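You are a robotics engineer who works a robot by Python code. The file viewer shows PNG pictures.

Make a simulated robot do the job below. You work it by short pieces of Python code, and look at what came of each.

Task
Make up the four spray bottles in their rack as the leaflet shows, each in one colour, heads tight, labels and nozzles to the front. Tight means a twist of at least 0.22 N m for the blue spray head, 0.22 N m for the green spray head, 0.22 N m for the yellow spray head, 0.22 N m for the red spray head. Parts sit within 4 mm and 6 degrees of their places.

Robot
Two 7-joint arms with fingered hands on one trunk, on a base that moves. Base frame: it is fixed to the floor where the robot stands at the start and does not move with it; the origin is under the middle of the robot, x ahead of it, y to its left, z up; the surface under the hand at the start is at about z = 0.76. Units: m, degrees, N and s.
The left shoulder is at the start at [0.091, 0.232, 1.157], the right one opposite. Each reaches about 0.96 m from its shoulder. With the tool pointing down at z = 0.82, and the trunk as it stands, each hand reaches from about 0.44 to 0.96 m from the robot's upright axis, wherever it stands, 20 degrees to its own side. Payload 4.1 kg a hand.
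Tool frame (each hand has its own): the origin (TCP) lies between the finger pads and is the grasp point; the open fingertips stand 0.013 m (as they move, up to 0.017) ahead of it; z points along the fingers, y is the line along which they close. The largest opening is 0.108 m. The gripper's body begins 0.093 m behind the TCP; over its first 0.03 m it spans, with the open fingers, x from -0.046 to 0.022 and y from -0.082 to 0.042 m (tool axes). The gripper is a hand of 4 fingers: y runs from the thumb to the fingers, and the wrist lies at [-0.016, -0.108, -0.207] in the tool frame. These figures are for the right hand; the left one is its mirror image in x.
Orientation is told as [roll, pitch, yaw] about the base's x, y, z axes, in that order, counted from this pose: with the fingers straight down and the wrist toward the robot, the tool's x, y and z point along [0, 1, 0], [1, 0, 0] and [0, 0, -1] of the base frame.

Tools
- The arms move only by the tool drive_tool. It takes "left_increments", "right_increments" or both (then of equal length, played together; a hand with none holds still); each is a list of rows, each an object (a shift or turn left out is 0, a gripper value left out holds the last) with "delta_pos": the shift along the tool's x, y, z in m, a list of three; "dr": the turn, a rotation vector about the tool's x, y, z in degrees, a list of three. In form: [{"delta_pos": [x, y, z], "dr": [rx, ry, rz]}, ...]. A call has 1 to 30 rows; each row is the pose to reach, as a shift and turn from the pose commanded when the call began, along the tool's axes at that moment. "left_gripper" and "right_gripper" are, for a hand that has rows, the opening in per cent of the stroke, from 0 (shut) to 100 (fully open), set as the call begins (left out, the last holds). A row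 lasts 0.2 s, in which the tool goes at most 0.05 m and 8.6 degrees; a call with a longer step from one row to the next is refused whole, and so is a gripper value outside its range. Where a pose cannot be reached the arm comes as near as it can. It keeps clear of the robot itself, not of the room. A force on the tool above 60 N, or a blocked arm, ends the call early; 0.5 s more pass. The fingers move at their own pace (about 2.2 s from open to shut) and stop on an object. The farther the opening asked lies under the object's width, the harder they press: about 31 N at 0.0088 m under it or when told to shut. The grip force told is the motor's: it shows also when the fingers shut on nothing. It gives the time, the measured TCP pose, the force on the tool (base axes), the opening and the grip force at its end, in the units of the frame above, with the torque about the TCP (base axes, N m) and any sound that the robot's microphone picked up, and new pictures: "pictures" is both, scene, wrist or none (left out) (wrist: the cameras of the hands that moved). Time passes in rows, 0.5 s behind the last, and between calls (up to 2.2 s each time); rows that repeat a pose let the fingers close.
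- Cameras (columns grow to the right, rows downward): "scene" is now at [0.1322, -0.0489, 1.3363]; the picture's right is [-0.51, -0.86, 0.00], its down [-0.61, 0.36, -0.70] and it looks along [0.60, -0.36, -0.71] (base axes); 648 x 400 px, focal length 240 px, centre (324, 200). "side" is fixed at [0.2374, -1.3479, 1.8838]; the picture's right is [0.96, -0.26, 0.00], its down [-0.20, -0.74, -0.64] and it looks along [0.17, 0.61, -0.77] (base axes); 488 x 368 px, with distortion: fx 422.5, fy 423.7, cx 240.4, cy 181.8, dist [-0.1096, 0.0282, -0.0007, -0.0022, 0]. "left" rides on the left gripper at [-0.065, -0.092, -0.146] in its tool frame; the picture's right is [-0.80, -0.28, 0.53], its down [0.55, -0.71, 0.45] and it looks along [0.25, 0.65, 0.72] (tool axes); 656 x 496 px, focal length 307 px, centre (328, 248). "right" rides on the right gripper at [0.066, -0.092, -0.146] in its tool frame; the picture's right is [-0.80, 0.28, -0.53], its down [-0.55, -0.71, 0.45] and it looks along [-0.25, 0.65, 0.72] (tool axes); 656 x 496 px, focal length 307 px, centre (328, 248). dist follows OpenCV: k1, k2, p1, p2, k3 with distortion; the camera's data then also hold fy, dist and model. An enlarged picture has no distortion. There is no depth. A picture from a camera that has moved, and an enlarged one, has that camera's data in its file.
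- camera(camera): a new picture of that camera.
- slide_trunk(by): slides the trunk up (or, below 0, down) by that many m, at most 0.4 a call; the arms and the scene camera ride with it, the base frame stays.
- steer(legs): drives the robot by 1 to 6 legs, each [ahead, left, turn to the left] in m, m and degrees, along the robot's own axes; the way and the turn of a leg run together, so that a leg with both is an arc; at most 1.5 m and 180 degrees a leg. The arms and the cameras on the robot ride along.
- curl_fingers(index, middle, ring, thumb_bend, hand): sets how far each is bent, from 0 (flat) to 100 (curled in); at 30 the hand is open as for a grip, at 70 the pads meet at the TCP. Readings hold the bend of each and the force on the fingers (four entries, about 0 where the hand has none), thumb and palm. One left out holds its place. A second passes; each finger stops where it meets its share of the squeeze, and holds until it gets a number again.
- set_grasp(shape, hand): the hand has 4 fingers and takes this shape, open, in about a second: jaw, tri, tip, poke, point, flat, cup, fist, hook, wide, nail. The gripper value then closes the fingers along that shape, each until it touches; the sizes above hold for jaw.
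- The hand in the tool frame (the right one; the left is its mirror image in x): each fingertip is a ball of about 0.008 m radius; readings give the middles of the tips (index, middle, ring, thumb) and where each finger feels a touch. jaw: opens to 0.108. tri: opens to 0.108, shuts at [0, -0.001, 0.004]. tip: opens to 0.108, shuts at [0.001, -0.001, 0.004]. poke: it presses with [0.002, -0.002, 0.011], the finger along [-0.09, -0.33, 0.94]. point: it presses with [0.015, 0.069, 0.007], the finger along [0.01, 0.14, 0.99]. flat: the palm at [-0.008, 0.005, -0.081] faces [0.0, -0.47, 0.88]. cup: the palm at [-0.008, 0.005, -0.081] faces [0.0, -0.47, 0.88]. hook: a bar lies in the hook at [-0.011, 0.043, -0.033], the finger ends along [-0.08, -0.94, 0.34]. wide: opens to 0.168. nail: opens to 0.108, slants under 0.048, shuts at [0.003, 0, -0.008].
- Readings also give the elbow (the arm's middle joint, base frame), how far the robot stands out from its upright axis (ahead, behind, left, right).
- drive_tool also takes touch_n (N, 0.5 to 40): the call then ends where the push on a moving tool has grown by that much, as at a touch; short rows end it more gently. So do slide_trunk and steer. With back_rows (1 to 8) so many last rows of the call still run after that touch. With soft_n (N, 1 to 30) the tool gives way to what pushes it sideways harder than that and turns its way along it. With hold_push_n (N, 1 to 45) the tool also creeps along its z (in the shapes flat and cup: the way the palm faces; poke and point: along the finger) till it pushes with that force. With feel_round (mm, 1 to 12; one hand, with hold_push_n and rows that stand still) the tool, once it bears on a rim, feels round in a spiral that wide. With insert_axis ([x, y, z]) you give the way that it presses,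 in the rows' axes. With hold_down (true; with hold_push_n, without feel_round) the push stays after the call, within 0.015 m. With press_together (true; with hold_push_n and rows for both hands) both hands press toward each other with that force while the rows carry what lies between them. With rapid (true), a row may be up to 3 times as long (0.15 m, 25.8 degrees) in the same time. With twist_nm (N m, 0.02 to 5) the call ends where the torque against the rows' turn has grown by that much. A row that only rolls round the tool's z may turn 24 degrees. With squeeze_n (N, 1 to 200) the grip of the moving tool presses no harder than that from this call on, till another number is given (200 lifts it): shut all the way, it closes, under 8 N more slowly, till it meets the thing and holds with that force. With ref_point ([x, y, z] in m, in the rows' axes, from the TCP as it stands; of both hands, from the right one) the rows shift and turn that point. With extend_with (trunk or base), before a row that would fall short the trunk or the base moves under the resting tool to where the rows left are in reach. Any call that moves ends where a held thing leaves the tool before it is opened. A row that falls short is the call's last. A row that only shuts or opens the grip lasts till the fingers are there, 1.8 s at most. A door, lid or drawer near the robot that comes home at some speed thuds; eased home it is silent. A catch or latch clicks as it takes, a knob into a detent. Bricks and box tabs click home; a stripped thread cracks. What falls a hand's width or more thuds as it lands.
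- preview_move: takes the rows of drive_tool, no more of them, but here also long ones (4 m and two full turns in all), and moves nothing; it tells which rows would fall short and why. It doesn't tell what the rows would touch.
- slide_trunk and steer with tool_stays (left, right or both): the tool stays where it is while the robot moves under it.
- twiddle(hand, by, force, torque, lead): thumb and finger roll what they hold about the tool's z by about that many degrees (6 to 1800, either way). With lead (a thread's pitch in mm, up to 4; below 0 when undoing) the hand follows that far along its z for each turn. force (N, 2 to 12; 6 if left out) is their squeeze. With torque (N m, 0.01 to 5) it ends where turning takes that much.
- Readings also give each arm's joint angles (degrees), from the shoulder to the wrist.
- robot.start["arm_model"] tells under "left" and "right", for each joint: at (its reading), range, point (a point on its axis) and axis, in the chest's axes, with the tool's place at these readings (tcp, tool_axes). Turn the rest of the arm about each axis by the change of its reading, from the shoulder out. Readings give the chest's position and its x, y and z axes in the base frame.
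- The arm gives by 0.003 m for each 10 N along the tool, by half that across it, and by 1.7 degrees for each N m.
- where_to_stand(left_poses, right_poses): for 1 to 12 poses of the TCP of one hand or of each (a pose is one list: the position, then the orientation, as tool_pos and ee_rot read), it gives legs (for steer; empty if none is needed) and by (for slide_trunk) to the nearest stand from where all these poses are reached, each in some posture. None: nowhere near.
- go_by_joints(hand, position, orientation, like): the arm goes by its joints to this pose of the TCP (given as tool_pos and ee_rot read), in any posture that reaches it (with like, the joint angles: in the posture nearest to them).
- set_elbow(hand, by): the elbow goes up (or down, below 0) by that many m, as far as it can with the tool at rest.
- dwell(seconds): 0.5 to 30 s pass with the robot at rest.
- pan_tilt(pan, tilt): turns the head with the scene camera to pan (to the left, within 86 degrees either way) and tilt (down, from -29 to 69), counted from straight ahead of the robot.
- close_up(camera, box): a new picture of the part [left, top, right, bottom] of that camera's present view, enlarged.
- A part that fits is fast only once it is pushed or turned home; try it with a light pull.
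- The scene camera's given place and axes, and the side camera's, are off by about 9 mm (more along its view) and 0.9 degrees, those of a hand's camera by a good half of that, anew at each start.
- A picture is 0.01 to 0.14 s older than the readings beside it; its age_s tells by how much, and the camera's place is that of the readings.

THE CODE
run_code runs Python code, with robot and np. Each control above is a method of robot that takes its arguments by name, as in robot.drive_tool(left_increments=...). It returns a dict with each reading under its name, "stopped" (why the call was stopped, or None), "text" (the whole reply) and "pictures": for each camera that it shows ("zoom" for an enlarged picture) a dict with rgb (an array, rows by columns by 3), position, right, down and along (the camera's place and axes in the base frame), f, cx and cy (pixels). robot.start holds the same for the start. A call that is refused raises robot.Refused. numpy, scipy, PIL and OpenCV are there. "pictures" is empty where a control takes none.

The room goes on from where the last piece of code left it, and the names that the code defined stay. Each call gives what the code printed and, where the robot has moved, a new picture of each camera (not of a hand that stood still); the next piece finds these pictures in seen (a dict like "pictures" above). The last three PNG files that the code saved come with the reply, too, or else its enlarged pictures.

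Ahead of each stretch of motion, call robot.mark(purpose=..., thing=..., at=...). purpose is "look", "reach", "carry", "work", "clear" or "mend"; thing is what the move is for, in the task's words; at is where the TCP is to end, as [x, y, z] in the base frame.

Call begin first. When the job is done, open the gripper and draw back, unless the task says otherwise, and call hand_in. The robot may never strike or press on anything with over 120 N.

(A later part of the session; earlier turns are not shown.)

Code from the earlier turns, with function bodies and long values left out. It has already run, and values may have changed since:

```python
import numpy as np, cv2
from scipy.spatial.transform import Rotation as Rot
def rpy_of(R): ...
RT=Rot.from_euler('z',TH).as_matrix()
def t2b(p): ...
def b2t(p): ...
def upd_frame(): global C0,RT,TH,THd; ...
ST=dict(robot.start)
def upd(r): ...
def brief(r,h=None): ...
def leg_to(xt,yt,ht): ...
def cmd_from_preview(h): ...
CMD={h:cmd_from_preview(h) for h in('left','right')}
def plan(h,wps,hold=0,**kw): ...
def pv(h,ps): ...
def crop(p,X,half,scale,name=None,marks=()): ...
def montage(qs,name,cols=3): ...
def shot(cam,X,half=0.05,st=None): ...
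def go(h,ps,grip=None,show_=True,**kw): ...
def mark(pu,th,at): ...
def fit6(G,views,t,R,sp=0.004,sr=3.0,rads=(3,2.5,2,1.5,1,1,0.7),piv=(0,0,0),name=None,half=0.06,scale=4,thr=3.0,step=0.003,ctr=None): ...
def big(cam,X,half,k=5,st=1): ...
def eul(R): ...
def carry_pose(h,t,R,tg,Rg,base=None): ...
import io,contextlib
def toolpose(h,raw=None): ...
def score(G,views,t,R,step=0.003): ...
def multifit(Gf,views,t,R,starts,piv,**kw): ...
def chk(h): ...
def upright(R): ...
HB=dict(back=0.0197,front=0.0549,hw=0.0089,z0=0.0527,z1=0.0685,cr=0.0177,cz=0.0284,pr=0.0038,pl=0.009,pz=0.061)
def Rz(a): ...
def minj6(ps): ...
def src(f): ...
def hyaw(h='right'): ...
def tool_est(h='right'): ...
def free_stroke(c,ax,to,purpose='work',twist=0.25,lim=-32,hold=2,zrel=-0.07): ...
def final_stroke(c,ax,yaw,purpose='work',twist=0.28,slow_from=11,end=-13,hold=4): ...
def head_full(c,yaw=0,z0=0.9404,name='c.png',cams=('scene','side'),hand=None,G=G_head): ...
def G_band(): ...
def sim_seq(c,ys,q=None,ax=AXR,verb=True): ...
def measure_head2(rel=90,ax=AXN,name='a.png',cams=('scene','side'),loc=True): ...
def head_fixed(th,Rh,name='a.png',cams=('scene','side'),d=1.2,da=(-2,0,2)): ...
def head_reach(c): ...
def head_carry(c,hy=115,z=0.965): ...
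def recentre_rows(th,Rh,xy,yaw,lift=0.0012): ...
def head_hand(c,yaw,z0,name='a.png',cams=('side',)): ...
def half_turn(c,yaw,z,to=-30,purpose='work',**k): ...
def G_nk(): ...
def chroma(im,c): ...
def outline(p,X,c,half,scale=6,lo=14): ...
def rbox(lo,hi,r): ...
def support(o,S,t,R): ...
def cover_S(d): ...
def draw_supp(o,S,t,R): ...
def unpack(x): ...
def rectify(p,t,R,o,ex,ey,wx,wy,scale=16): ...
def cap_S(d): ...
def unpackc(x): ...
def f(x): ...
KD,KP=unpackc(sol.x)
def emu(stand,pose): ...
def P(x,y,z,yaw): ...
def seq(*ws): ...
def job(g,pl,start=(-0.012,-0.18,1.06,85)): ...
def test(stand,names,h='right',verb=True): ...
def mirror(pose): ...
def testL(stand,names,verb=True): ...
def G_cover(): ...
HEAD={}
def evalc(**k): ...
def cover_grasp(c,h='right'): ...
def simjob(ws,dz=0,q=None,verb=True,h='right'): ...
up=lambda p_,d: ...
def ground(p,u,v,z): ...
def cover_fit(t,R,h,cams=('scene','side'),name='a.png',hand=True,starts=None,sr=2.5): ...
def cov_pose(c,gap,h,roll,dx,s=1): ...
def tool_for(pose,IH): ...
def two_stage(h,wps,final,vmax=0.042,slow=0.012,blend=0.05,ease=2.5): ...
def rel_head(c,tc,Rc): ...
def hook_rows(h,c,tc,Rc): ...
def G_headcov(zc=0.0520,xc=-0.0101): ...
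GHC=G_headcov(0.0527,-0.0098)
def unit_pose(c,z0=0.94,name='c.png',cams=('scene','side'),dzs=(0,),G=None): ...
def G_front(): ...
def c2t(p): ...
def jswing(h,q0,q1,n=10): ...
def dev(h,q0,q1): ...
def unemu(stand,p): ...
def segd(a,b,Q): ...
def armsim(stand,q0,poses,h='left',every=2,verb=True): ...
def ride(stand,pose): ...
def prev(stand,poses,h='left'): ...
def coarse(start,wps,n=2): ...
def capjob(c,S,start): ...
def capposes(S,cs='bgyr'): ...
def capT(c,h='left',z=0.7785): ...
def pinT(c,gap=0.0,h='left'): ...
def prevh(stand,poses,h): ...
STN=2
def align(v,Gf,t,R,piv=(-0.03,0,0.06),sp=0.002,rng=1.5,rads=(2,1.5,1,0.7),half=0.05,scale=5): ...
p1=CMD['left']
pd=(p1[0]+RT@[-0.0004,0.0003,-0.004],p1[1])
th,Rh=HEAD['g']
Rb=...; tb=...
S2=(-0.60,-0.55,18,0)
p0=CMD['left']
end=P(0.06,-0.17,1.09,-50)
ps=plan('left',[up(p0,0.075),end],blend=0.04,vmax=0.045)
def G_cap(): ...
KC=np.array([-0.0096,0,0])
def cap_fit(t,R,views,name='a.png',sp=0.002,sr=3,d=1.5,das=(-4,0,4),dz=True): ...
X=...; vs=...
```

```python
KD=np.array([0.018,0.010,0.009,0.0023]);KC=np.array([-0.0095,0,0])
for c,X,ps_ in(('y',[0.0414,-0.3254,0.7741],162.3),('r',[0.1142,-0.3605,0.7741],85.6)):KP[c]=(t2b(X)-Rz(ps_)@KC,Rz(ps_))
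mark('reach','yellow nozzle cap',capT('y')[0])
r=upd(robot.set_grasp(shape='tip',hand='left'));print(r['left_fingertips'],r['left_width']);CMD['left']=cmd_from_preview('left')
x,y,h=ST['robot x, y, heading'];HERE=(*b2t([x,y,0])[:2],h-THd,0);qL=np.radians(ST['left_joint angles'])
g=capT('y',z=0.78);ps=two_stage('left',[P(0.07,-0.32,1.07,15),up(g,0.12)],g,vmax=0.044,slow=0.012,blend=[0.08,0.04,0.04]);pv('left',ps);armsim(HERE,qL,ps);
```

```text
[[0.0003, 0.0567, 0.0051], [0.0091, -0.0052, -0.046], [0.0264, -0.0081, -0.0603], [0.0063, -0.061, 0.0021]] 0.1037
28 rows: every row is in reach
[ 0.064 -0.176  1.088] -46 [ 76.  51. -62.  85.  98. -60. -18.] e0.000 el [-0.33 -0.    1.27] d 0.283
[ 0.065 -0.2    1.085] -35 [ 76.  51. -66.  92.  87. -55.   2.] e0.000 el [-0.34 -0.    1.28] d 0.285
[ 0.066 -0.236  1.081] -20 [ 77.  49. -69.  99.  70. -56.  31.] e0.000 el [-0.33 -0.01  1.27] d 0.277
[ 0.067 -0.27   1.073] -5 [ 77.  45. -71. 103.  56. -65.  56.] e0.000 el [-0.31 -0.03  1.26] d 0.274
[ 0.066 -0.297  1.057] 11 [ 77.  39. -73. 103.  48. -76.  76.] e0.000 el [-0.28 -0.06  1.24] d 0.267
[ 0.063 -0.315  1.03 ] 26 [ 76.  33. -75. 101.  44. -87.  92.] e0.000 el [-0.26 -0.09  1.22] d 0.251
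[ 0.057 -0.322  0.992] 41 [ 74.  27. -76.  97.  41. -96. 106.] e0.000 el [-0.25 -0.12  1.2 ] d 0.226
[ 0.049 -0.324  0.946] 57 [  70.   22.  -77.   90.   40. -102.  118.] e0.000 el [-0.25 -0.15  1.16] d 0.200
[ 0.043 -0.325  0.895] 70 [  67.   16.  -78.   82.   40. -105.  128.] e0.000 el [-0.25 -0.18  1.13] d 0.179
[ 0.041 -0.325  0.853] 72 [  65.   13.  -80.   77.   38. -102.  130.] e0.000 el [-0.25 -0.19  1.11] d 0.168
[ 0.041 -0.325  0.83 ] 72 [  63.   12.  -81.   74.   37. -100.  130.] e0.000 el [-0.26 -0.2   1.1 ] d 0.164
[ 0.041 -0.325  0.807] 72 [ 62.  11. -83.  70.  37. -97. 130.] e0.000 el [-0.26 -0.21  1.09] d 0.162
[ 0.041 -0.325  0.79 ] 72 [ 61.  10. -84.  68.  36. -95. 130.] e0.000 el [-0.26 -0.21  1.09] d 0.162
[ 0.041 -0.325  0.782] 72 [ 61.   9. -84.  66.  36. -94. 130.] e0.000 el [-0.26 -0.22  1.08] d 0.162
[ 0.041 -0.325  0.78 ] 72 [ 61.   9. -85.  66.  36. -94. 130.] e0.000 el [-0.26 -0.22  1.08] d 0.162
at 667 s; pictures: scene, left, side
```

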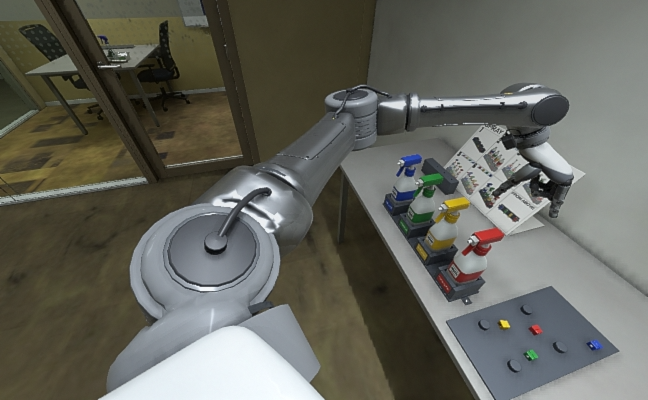

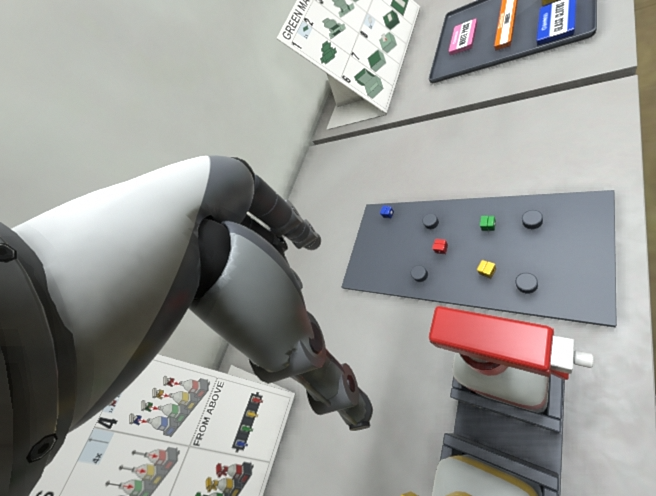

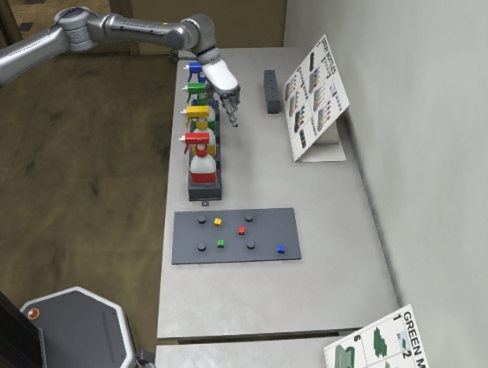

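```python
mark('reach','yellow nozzle cap',g[0]);r=go('left',ps,grip=36);chk('left');print(r['left_fingertips'])
t,R=KP['y'];v=shot('left',t+R@KC,0.035,STN)
tk,Rk=cap_fit(t,R,[v],sp=(0.003,0.003,0.0003),sr=(0.2,0.2,3),dz=False)
a,Ra=toolpose('left');print('cap centre in tool',(Ra.T@(tk+Rk@KC-a)*1e3).round(1))
```

```text
t=673.5 stopped=None
 left T=[ 0.0424 -0.3259  0.7813] rpy'=[ 0.  -0.2 72.3] F=[0.5, -0.5, 4.0] Tq=[0.12, -0.09, -0.04] w=0.0389 g=0.0 q=[ 61.  10. -85.  67.  36. -94. 131.]
 left_touch: [[-0.0047, 0.0294, 0.0134], None, None, None]
 left joints allow a turn about the tool's z of: [170.0, -40.0]
 err mm [ 0.9 -0.4  1.3] deg [ 0.19 -0.06 -0.01]
 cam-cmd [ 1.3 -0.5  0.3] [-0.07 -0.11 -0.13] read-cmd [ 0.9 -0.4  1.3] [ 0.19 -0.06 -0.01]
[[-0.0004, 0.0265, 0.0034], [0.0085, -0.0044, -0.051], [0.0268, -0.0077, -0.0587], [0.0016, -0.0283, 0.003]]
 scores [29, 29, 29, 29, 29, 29, 29, 29, 29, 29, 29, 29, 29, 29, 29]
 fit n [70] med 0.48 shift mm [ 0.  -0.1  0.1] rot [-0.  0. -0.] sd [0.1 0.2 0.3] [0.2 0.2 1. ]
cap centre [ 0.0406 -0.3235  0.7744] [  0.03   0.   162.1 ]
cap centre in tool [2.8 1.7 5.9]
at 673 s; pictures: scene, left, side, a.png
```

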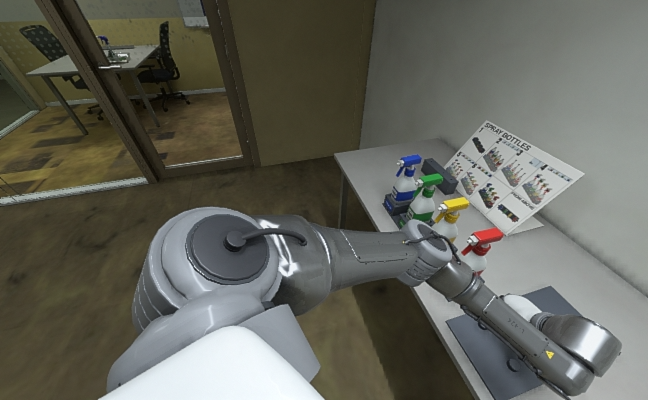

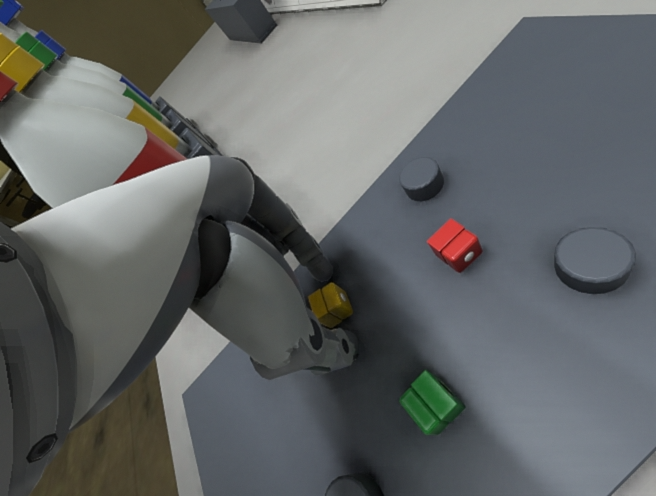

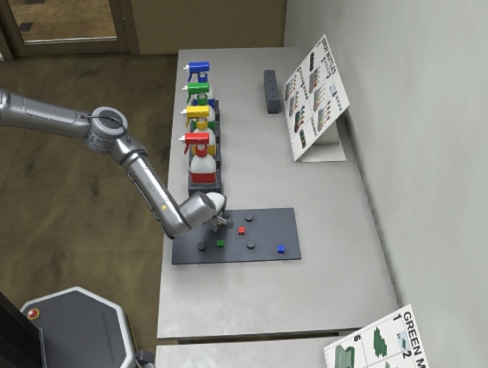

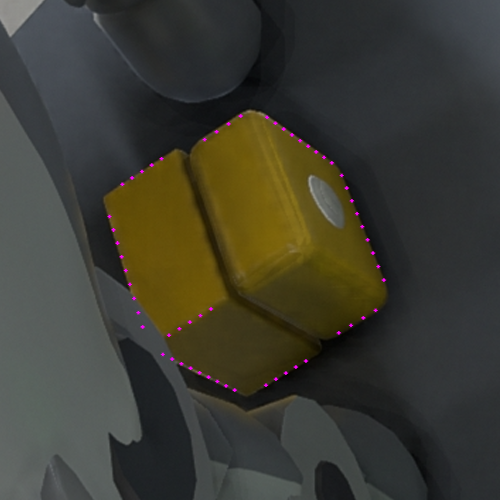

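```python
p0=CMD['left'];g2=(p0[0]+p0[1]@[0.003,0.001,-0.0018],p0[1])
mark('reach','yellow nozzle cap',g2[0]);r=go('left',[g2]*5,grip=0,squeeze_n=20);chk('left');print(r['left_fingertips'])
v=shot('left',tk+Rk@KC,0.035,STN)
tk,Rk=cap_fit(tk,Rk,[v],sp=(0.003,0.003,0.0005),sr=(2,2,4),dz=False,das=(-8,-4,0,4,8))
a,Ra=toolpose('left');print('cap centre in tool',(Ra.T@(tk+Rk@KC-a)*1e3).round(1),np.degrees(Rot.from_matrix(Ra.T@Rk@np.diag([1,-1,-1])).as_rotvec()))
```

```text
t=675.7 stopped=None
 left T=[ 0.0391 -0.3232  0.7838] rpy'=[ 0.   0.2 72.3] F=[-0.1, 0.1, -0.5] Tq=[0.0, 0.0, 0.06] w=0.0112 g=20.5 q=[ 61.  11. -84.  69.  36. -95. 131.]
 left_mean force: [0.22, 0.3, 1.14]
 left_touch: [[-0.0007, 0.0078, 0.0043], None, None, [0.0001, -0.0103, 0.002]]
 right_mean force: [-0.15, -0.11, 0.0]
 left joints allow a turn about the tool's z of: [170.0, -40.0]
 err mm [0.1 0.4 2. ] deg [-0.19  0.06 -0.01]
 cam-cmd [-0.6  1.4 -1.3] [-0.22  0.03  0.01] read-cmd [0.1 0.4 2. ] [-0.19  0.06 -0.01]
[[-0.0021, 0.0117, 0.0052], [0.0092, -0.0041, -0.0596], [0.0269, -0.0065, -0.0672], [-0.0004, -0.0145, 0.0032]]
 scores [24, 24, 24, 24, 24, 24, 24, 24, 24, 23, 23, 23, 23, 23, 23, 23, 23, 23, 23, 22, 22, 22, 22, 21, 13]
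 fit n [57] med 0.36 shift mm [ 0.  -0.1  0.2] rot [-0.5 -0.   0. ] sd [0.1 0.4 0.4] [1.3 1.1 1.2]
cap centre [ 0.04   -0.322   0.7749] [  1.15   0.93 158.12]
cap centre in tool [-1.6  0.7  5.6] [ 0.9666 -0.8341  4.2052]
at 676 s; pictures: scene, left, side, a.png
```

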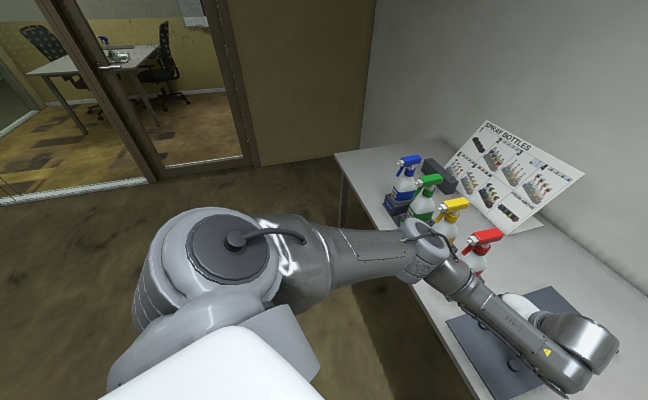

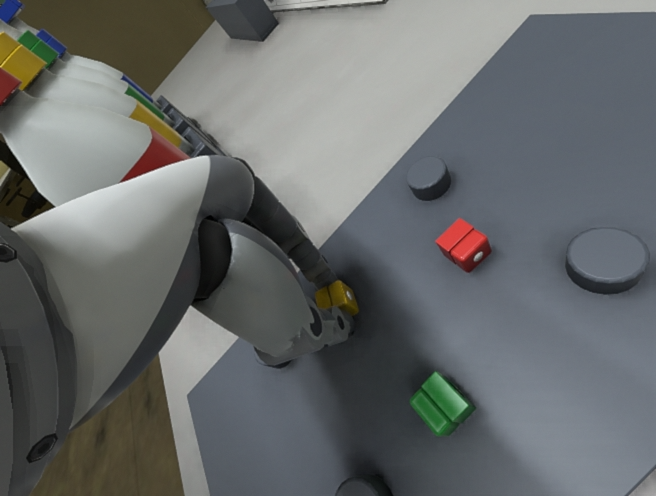

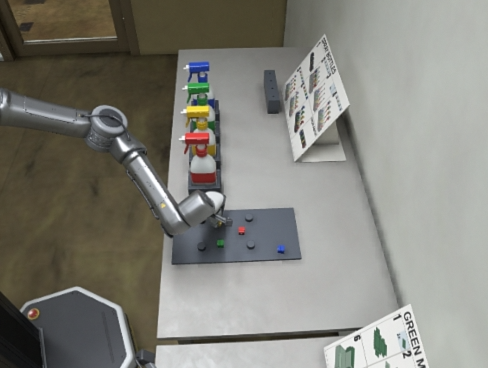

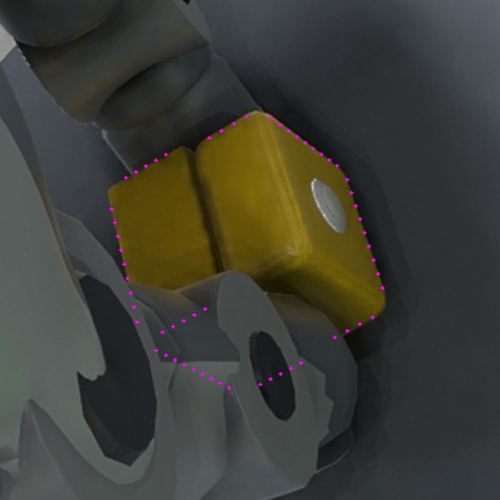

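```python
RK=Ra.T@Rk;RK=Rot.from_euler('z',4.2,degrees=True).as_matrix()@np.diag([1.,-1,-1]);IHK=(np.array([-0.002,-0.0005,0.005])-RK@KC,RK)
tb,Rb=unit_pose('y',name='b.png');print(b2t(HEAD['y'][0]),eul(HEAD['y'][1]))
PZ=0.0608
def cap_pose(c,gap,dy=0,dz=0):
    th,Rh=HEAD[c];Rh=upright(Rh);return th+Rh@[-0.0549-gap,dy,PZ+dz],Rh
hov=tool_for(cap_pose('y',0.015),IHK);print(b2t(hov[0]),rpy_of(RT.T@hov[1]))
pre=tool_for(cap_pose('y',0.042,dz=0.008),IHK)
ps=two_stage('left',[up(g2,0.05),P(0.04,-0.325,0.97,35),P(0.0,-0.29,1.075,-10),P(-0.105,-0.14,1.075,-65),pre],hov,vmax=0.046,slow=0.012,blend=[0.03,0.06,0.06,0.06,0.02,0.02])
qL=np.radians(ST['left_joint angles']);armsim(HERE,qL,ps);pv('left',ps[:30])
```

```text
unit y [-0.0001 -0.0598  0.9411] [0.15 0.1  0.1 ]
[-0.0001 -0.0596  0.94  ] [ 0.03  0.05 -0.13]
[-0.0775 -0.0597  1.0058] [ -0.       0.     -85.9283]
[ 0.039 -0.324  0.8  ] 72 [ 62.  11. -84.  70.  37. -96. 131.] e0.000 el [-0.26 -0.21  1.09] d 0.160
[ 0.039 -0.324  0.872] 61 [ 66.  18. -82.  85.  37. -99. 124.] e0.000 el [-0.26 -0.16  1.13] d 0.169
[ 0.039 -0.324  0.93 ] 46 [ 70.  26. -81.  96.  38. -95. 113.] e0.000 el [-0.26 -0.12  1.17] d 0.194
[ 0.033 -0.319  0.979] 30 [ 72.  33. -80. 105.  39. -88. 100.] e0.000 el [-0.27 -0.08  1.2 ] d 0.223
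[ 0.021 -0.308  1.02 ] 14 [ 74.  41. -78. 112.  43. -79.  86.] e0.000 el [-0.3  -0.05  1.23] d 0.252
[ 0.005 -0.292  1.052] -2 [ 76.  49. -76. 116.  49. -68.  70.] e0.000 el [-0.33 -0.01  1.26] d 0.274
[-0.017 -0.264  1.071] -18 [ 76.  57. -75. 119.  60. -57.  50.] e0.000 el [-0.37  0.02  1.28] d 0.284
[-0.046 -0.224  1.075] -34 [ 76.  65. -74. 119.  78. -48.  22.] e0.000 el [-0.41  0.04  1.31] d 0.290
[-0.077 -0.18   1.075] -50 [ 75.  71. -71. 115. 100. -49. -12.] e0.000 el [-0.44  0.06  1.32] d 0.292
[-0.1   -0.133  1.064] -66 [ 71.  72. -66. 107. 117. -59. -42.] e0.000 el [-0.46  0.06  1.31] d 0.281
[-0.105 -0.087  1.035] -79 [ 68.  70. -63.  96. 123. -70. -64.] e0.000 el [-0.45  0.06  1.28] d 0.248
[-0.095 -0.06   1.011] -86 [ 67.  65. -63.  86. 124. -77. -75.] e0.000 el [-0.43  0.05  1.27] d 0.216
[-0.083 -0.06   1.007] -86 [ 67.  63. -63.  82. 124. -78. -76.] e0.000 el [-0.41  0.05  1.26] d 0.209
[-0.078 -0.06   1.006] -86 [ 68.  62. -63.  81. 123. -78. -77.] e0.000 el [-0.41  0.04  1.26] d 0.207
27 rows: every row is in reach
at 676 s; pictures: scene, side, b.png
```

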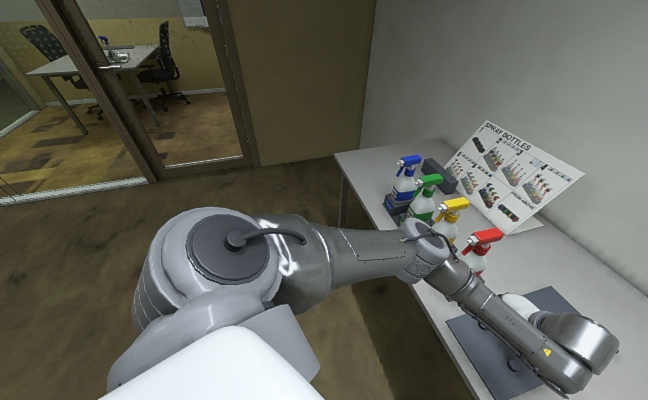

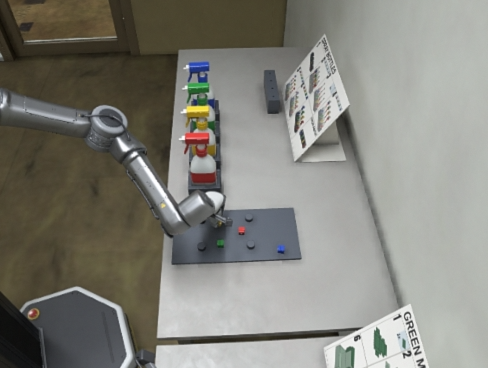

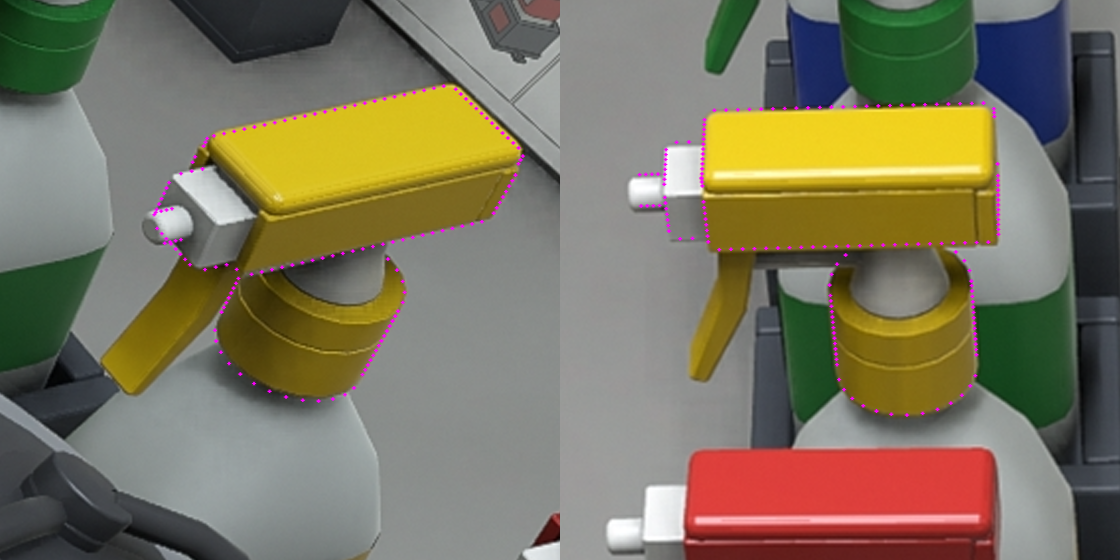

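```python
mark('carry','yellow nozzle cap',hov[0]);r=go('left',ps);chk('left');print(r['left_fingertips'])
th,Rh=HEAD['y'];X=th+Rh@[-0.062,0,0.061]
vs=[shot('left',X,0.04,STN),big('scene',X,0.04,6,STN),big('side',X,0.04,6,STN)]
montage([crop(v,X,0.035,8) for v in vs],'a.png')
```

```text
t=681.5 stopped=None
 left T=[-0.0782 -0.0607  1.0066] rpy'=[ -0.1   0.1 -86. ] F=[-0.8, 0.8, 0.0] Tq=[0.03, 0.0, 0.01] w=0.0111 g=19.6 q=[ 69.  63. -64.  83. 124. -78. -76.]
 left_touch: [[-0.0004, 0.0083, 0.0043], None, None, [-0.0004, -0.0103, 0.0027]]
 left joints allow a turn about the tool's z of: [120.0, -210.0]
 err mm [-0.7 -0.9  0.8] deg [ 0.09  0.11 -0.08]
 cam-cmd [-1.3  1.   0.2] [ 0.2   0.09 -0.04] read-cmd [-0.7 -0.9  0.8] [ 0.09  0.11 -0.08]
[[-0.0021, 0.0117, 0.0052], [0.0085, -0.0033, -0.0625], [0.027, -0.0048, -0.0713], [-0.0004, -0.0145, 0.0032]]
at 682 s; pictures: scene, left, side, a.png
```

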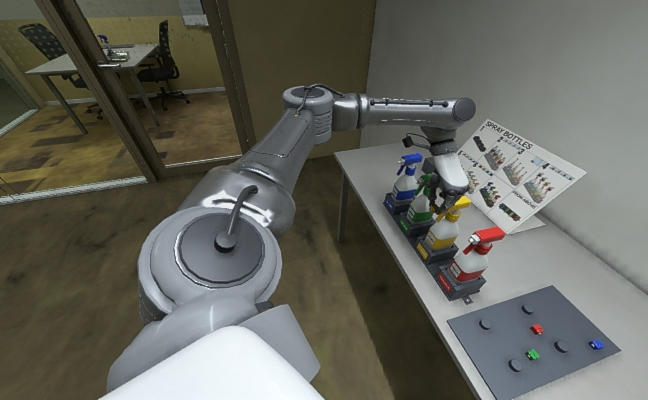

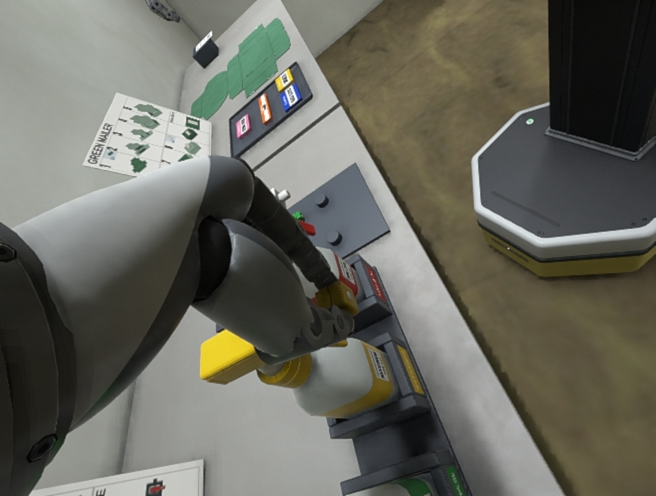

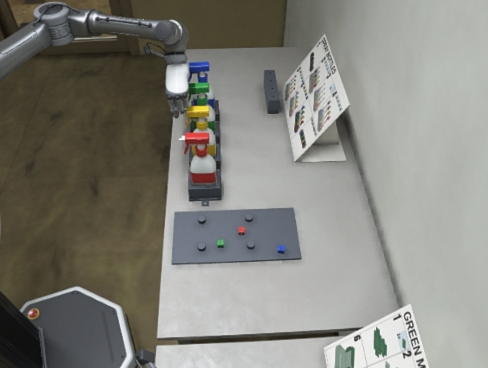

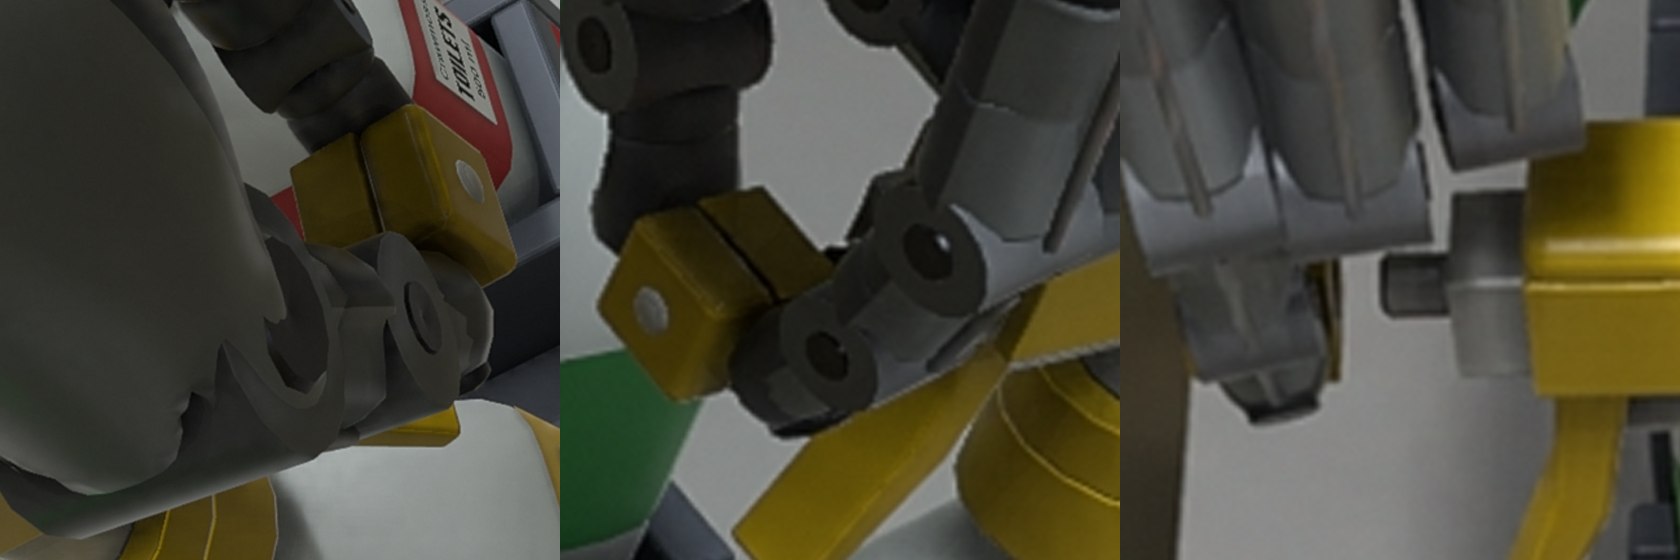

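```python
GHC=G_headcov(0.0526,-0.0098)
def colmask(v,c,lo=25,grow=1.5):
    m=chroma(cv2.GaussianBlur(v['rgb'],(0,0),1),c)>lo
    return m
X2=th+Rh@[-0.03,0,0.05]
vs=[shot('left',X2,0.07,STN),big('scene',X2,0.07,6,STN),big('side',X2,0.07,6,STN)]
o=[align(v,GHC,th,upright(Rh),piv=(-0.02,0,0.05),half=0.065,scale=4.5) for v in vs];montage([x[1] for x in o],'b.png');va=[x[0] for x in o]
for c in 'rg':
    t_,R_=HEAD[c];w,_=align(big('scene',t_+R_@[-0.02,0,0.05],0.06,6,STN),GHC,t_,upright(R_),piv=(-0.02,0,0.05))
a,Ra=tool_est('left');t,R=a+Ra@IHK[0],Ra@IHK[1]
def rel_pin(c,t,R):
    th,Rh=HEAD[c];Rh=upright(Rh);d=Rh.T@(t-th)-[-0.0549,0,PZ];print(' socket rel. pin root mm',(d*1e3).round(1),'rot',Rot.from_matrix(Rh.T@R).as_euler('xyz',degrees=True).round(1))
rel_pin('y',t,R)
tk,Rk=cap_fit(t,R,va[:2],sr=3);rel_pin('y',tk,Rk)
```

```text
align left [-0.6 -1.3  1.1] [55, 54, 54, 53, 14]
 align scene [1.1 0.1 1.2] [70, 70, 70, 70, 69]
 align side [ 0. -0. -0.] [98, 97, 97, 97, 97]
 align scene [1.  0.3 1.2] [92, 92, 91, 91, 91]
 align scene [ 1.2 -0.3  0.9] [47, 46, 44, 27, 24]
 socket rel. pin root mm [-15.9   0.2   0.4] rot [ 0.1  0.1 -0. ]
 scores [44, 44, 44, 44, 44, 44, 44, 43, 43, 43, 43, 43, 43, 42, 41, 41, 39, 39, 33, 33, 32]
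 fit n [55, 81] med 0.71 shift mm [ 0.  0. -0.] rot [-0.1  0.5 -0.8] sd [0.1 0.1 0.2] [1.2 1.  1.1]
cap centre [-0.08   -0.0577  0.9996] [ 0.79  2.83 -1.01]
 socket rel. pin root mm [-15.5   1.5  -1.6] rot [ 0.8  2.8 -0.9]
at 682 s; pictures: b.png, a.png
```

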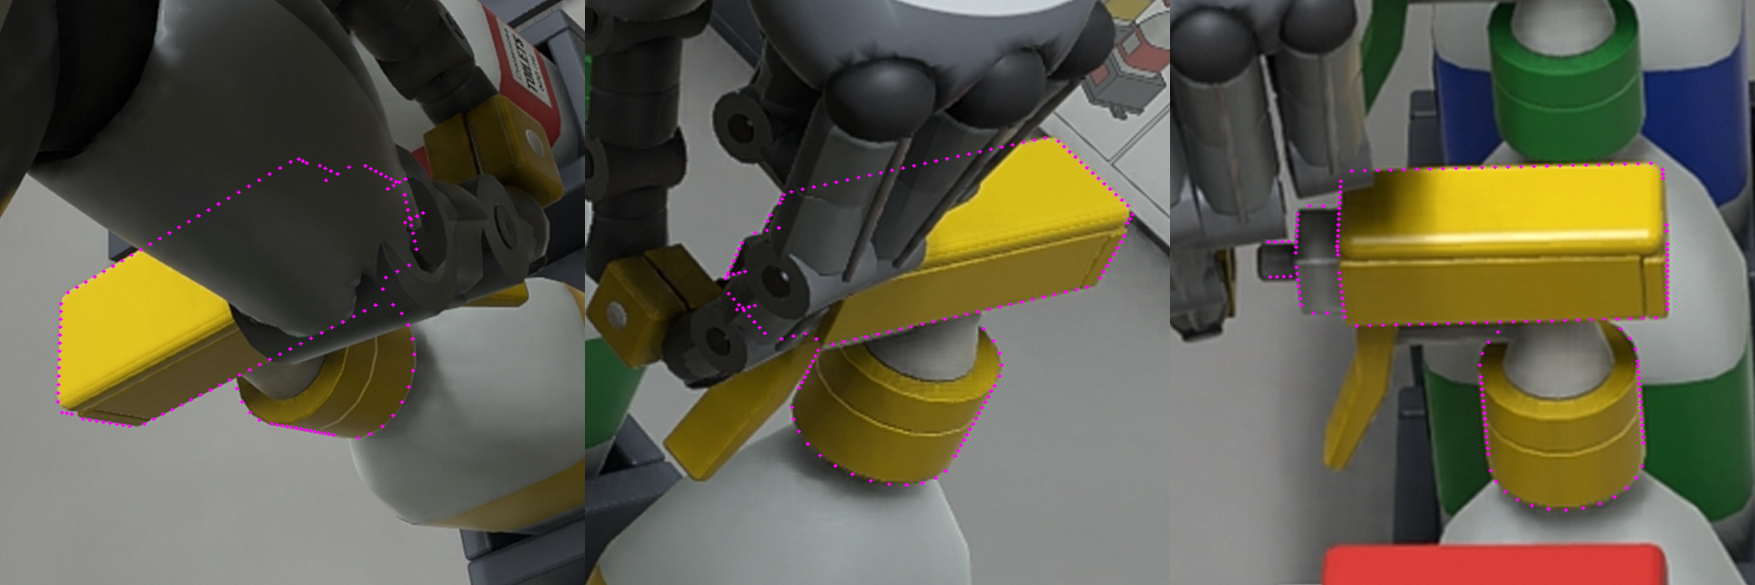

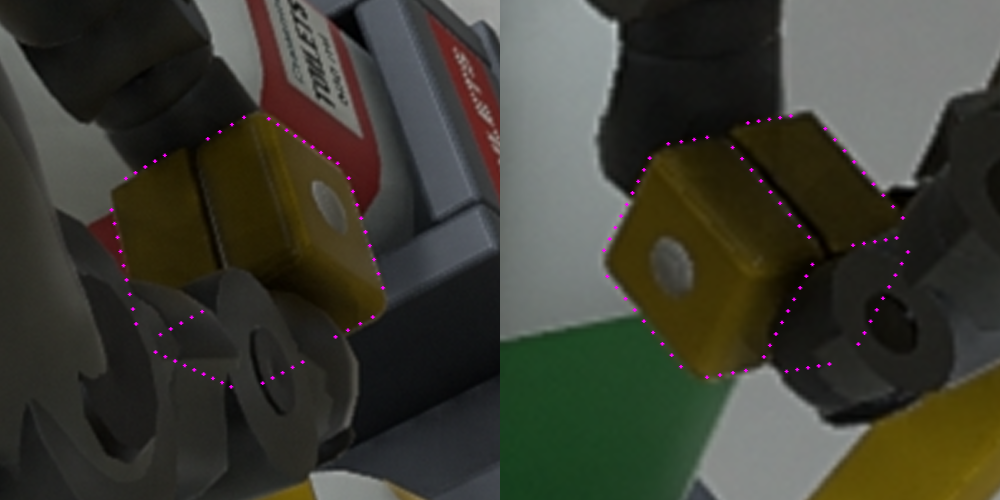

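```python
PZ=0.061
def push_rows(h,c,tk,Rk,gaps=(12.5,11,9.5,8,6,4,2,0,-2,-4,-5.5,-7,-8.5,-10),frac=0.6):
    out=[]
    for g_ in gaps:
        t,R=cap_pose(c,g_*1e-3,dz=0.25e-3*np.clip(-g_,0,6));rv=Rot.from_matrix(R@Rk.T).as_rotvec()
        out.append(carry_pose(h,tk,Rk,t,Rot.from_rotvec(rv*frac).as_matrix()@Rk))
    return out
ps=push_rows('left','y',tk,Rk)
for p_ in ps[::3]:print(b2t(p_[0]).round(4),np.round(rpy_of(RT.T@p_[1]),1))
mark('work','yellow nozzle cap',ps[-4][0]);r=go('left',ps,touch_n=6);print(r.get('heard'));chk('left')
X=th+Rh@[-0.055,0,0.061]
vs=[shot('left',X,0.04,STN),big('scene',X,0.04,6,STN),big('side',X,0.04,6,STN)]
montage([crop(v,X,0.035,8) for v in vs],'a.png')
```

```text
[-0.0747 -0.0613  1.0074] [  1.7  -0.6 -85.4]
[-0.0702 -0.0613  1.0074] [  1.7  -0.6 -85.4]
[-0.0642 -0.0613  1.0074] [  1.7  -0.6 -85.4]
[-0.0582 -0.0613  1.0084] [  1.7  -0.6 -85.4]
[-0.0537 -0.0613  1.0089] [  1.7  -0.6 -85.4]
t=684.5 stopped=stopped in row 12 (left hand): the force on the tool changed by as much as was asked; the commanded pose now lies on the row's line, as far along as the tool got
 left T=[-0.0586 -0.0618  1.0108] rpy'=[  1.4  -0.5 -85.6] F=[-2.8, 0.1, 2.8] Tq=[0.0, -0.01, 0.01] w=0.0112 g=20.1 q=[ 69.  61. -63.  79. 124. -78. -77.]
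 left_touch: [[-0.0011, 0.008, 0.0035], None, None, [0.0011, -0.01, 0.0032]]
 left joints allow a turn about the tool's z of: [110.0, -220.0]
 stopped in row 12 (left hand): the force on the tool changed by as much as was asked; the commanded pose now lies on the row's line, as far along as the tool got
 err mm [-6.4 -0.5  1.9] deg [ 0.1   0.26 -0.22]
None
 cam-cmd [-0.8  0.5  1. ] [ 0.25  0.12 -0.15] read-cmd [-0.6 -0.3  1.9] [ 0.1   0.26 -0.2 ]
at 685 s; pictures: scene, left, side, a.png
```

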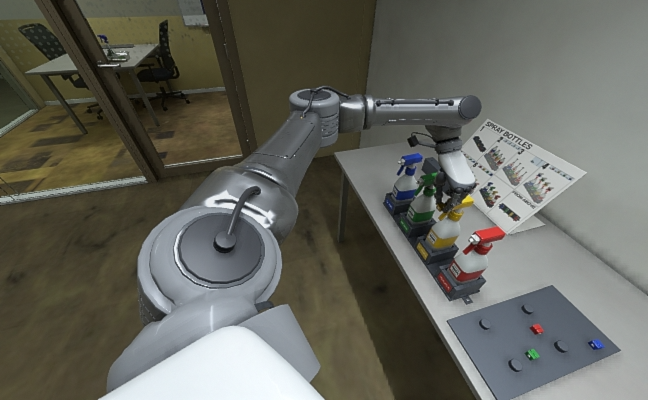

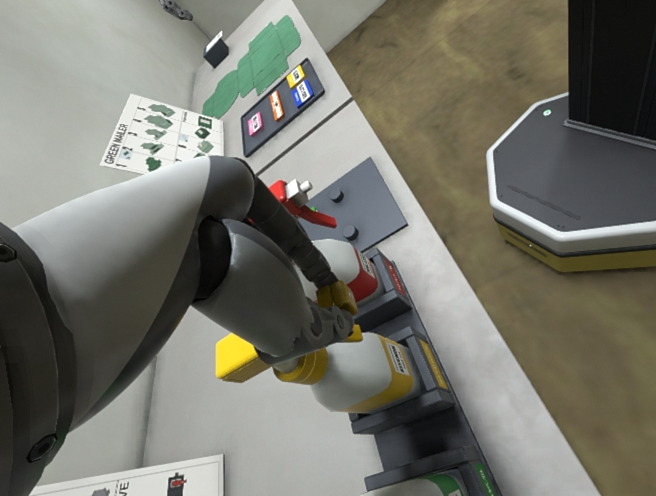

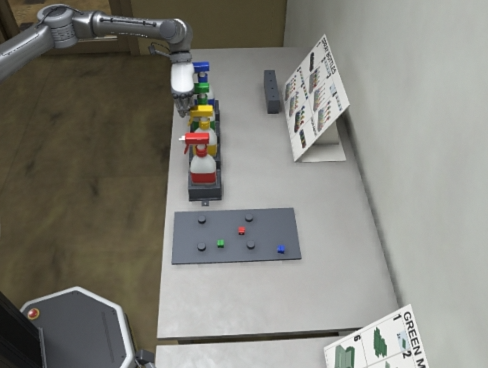

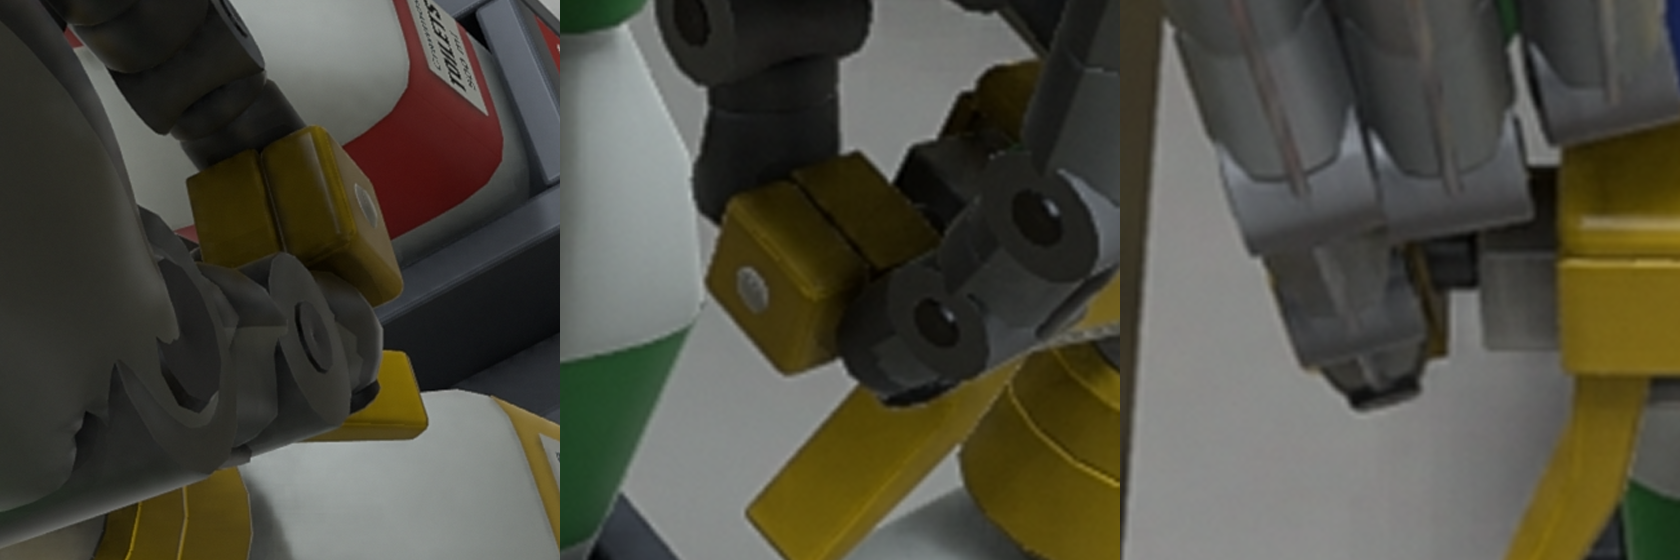

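```python
SB=RT@np.array([1.05,0.15,1.15])*1e-3
def views3(X,h='left',half=0.07):
    vs=[shot(h,X,half,STN),big('scene',X,half,6,STN),big('side',X,half,6,STN)];vs[1]['position']=vs[1]['position']-SB;return vs
def tilted(c,ang,dx=0):
    th,Rh=HEAD[c];Rh=upright(Rh);pv_=th*[1,1,0]+RT@[0.025,0,0.765];Q=Rot.from_rotvec(RT@[0,np.radians(ang),0]).as_matrix();return pv_+Q@(th-pv_)+RT@[dx,0,0],Q@Rh
def head_now(c,vs,angs=(0,1,2,3),name='b.png',dys=(0,)):
    G=GHC();res=[]
    for a_ in angs:
      for dy in dys:
        t,R=tilted(c,a_);t=t+RT@[0,dy*1e-3,0]
        with contextlib.redirect_stdout(io.StringIO()):t,R=fit6(G,vs,t,R,piv=(0,0,0.04),sp=0.002,sr=(0.7,0.7,2),rads=(2.5,2,1.5,1,0.7))
        res.append((score(G,vs,t,R),t,R))
    res.sort(key=lambda x:-x[0]);print([round(x[0]) for x in res])
    t,R=fit6(G,vs,res[0][1],res[0][2],piv=(0,0,0.04),sp=0.002,sr=(0.7,0.7,2),rads=(1,0.7),name=name,half=0.065,scale=4.5,ctr=(-0.02,0,0.05));print('head',b2t(t),eul(R));return t,R
vs=views3(th+Rh@[-0.025,0,0.05])
t1,R1=head_now('y',vs[1:],angs=(1,1.5,2,2.5,3,3.5))
w,_=align(vs[0],GHC,t1,R1,piv=(-0.02,0,0.05))
a,Ra=tool_est('left');t,R=a+Ra@IHK[0],Ra@IHK[1];best=[]
G=G_cap()
for pit in(-15,-10,-5,0):
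    for dz in(-1.5,0,1.5):
      for dx in(-2,0):
        Q=Rot.from_rotvec(RT@[0,np.radians(pit),0]).as_matrix();cc=t+R@KC+RT@[dx*1e-3,0,dz*1e-3]
        with contextlib.redirect_stdout(io.StringIO()):t2,R2=fit6(G,[w,vs[1]],cc-Q@R@KC,Q@R,piv=KC,sp=0.002,sr=4,rads=(2,1.5,1,0.7),step=0.0015)
        best.append((score(G,[w,vs[1]],t2,R2,0.0015),t2,R2))
best.sort(key=lambda x:-x[0]);print([round(b[0]) for b in best])
tk,Rk=fit6(G,[w,vs[1]],best[0][1],best[0][2],piv=KC,sp=0.002,sr=4,rads=(1,0.7),step=0.0015,name='a.png',half=0.025,scale=10,ctr=KC)
print('cap',b2t(tk),eul(Rk),'rel',((R1.T@(tk-t1)-[-0.0549,0,PZ])*1e3).round(1),Rot.from_matrix(R1.T@Rk).as_euler('xyz',degrees=True).round(1))
```

```text
[169, 169, 168, 168, 138, 115]
 fit n [91, 127] med 0.48 shift mm [-0.  0.  0.] rot [ 0. -0. -0.] sd [0.1 0.1 0.2] [0.2 0.2 0.2]
head [ 0.0074 -0.059   0.9417] [0.13 2.85 0.62]
 align left [-0.2 -2.1  1.2] [50, 49, 49, 18, 16]
[93, 92, 92, 92, 92, 89, 88, 87, 87, 87, 86, 85, 80, 79, 79, 79, 79, 78, 78, 78, 78, 78, 77, 77]
 fit n [55, 73] med 0.55 shift mm [0. 0. 0.] rot [0.4 0.1 0.2] sd [0.1 0.1 0.2] [1.  1.  1.1]
cap [-0.0509 -0.0594  1.0046] [ 2.06 -8.64  0.51] rel [-6.5  0.3 -1.1] [  1.9 -11.5  -0.1]
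at 685 s; pictures: b.png, a.png
```

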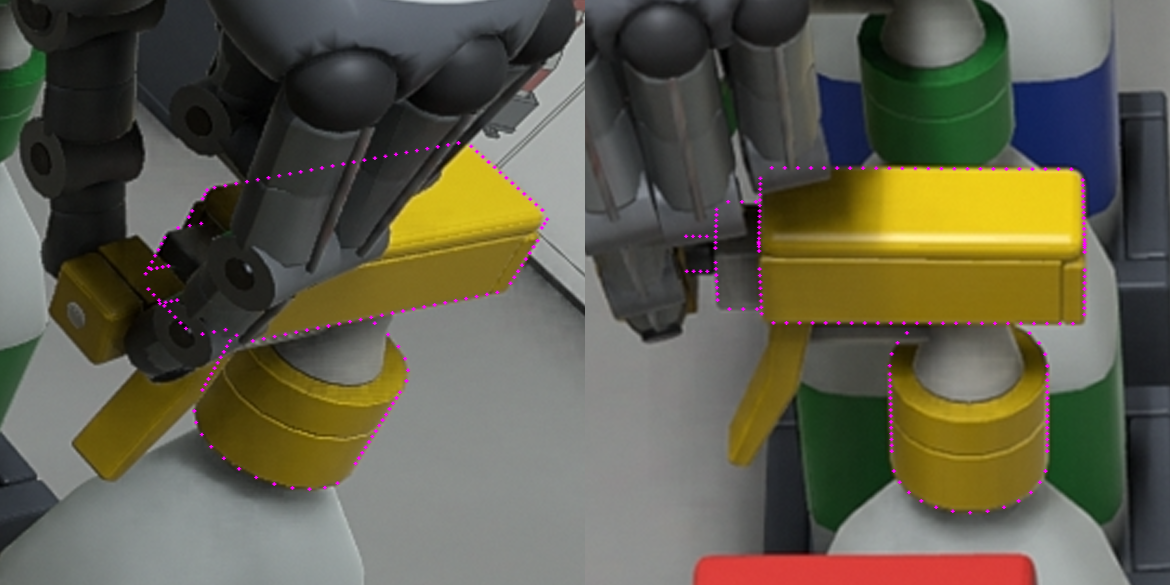

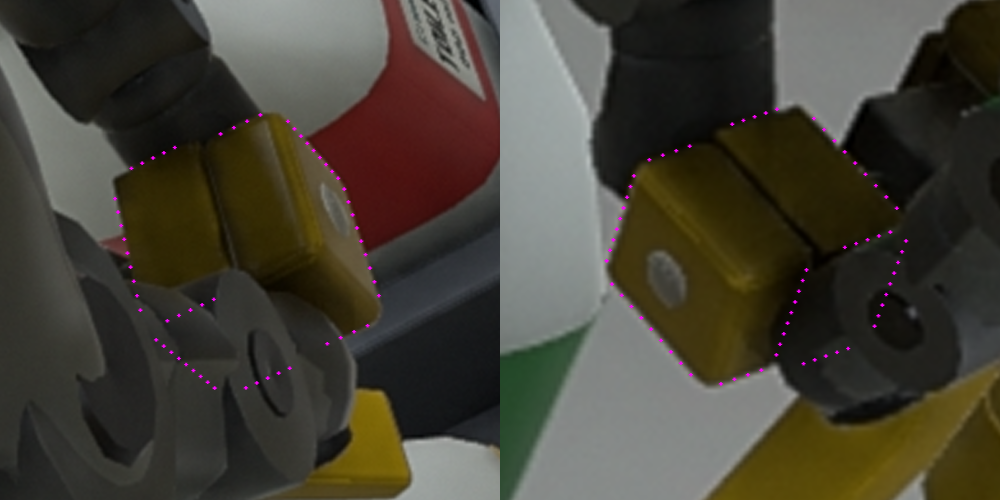

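```python
p0=CMD['left'];cc=tk+Rk@KC
def about(p0,c,d,pitch=0,yaw=0):
    Q=Rot.from_rotvec(RT@np.radians([0,pitch,yaw])).as_matrix();return c+Q@(p0[0]-c)+RT@np.array(d)*1e-3,Q@p0[1]
ps=[about(p0,cc,[0,-0.1,1.9],3),about(p0,cc,[0.3,-0.2,3.7],6)]+[about(p0,cc,[x,-0.2,3.8],6) for x in(1.5,3,4.5,6,7.5,9,10.5,12)]
mark('work','yellow nozzle cap',ps[-3][0]);r=go('left',ps,touch_n=8);print(r.get('heard'));chk('left')
X=th+Rh@[-0.05,0,0.063];vs=views3(X)
montage([crop(v,X,0.035,8) for v in vs],'a.png')
t1,R1=head_now('y',vs[1:],angs=(1.5,2,2.5,3,3.5,4))
```

```text
t=687.0 stopped=None
 left T=[-0.0483 -0.0612  1.0141] rpy'=[ -4.6  -0.1 -85.5] F=[-6.8, 0.7, 1.2] Tq=[0.06, 0.01, 0.0] w=0.0106 g=20.6 q=[ 72.  56. -64.  70. 124. -86. -76.]
 left_touch: [[-0.0019, 0.0079, 0.0037], None, None, [-0.0003, -0.0094, 0.0033]]
 left joints allow a turn about the tool's z of: [100.0, -230.0]
 heard: snap
 err mm [-2.9  0.6  1.7] deg [ 0.02  0.27 -0.14]
snap
 cam-cmd [-2.5  0.6 -1.5] [ 0.24  0.29 -0.17] read-cmd [-2.9  0.6  1.7] [ 0.02  0.27 -0.14]
[157, 157, 156, 155, 127, 64]
 fit n [96, 118] med 0.50 shift mm [-0.  0.  0.] rot [-0.  -0.  -0.1] sd [0.1 0.2 0.2] [0.2 0.2 0.3]
head [ 0.0094 -0.0588  0.9419] [0.12 3.37 0.44]
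at 687 s; pictures: scene, left, side, a.png, b.png
```

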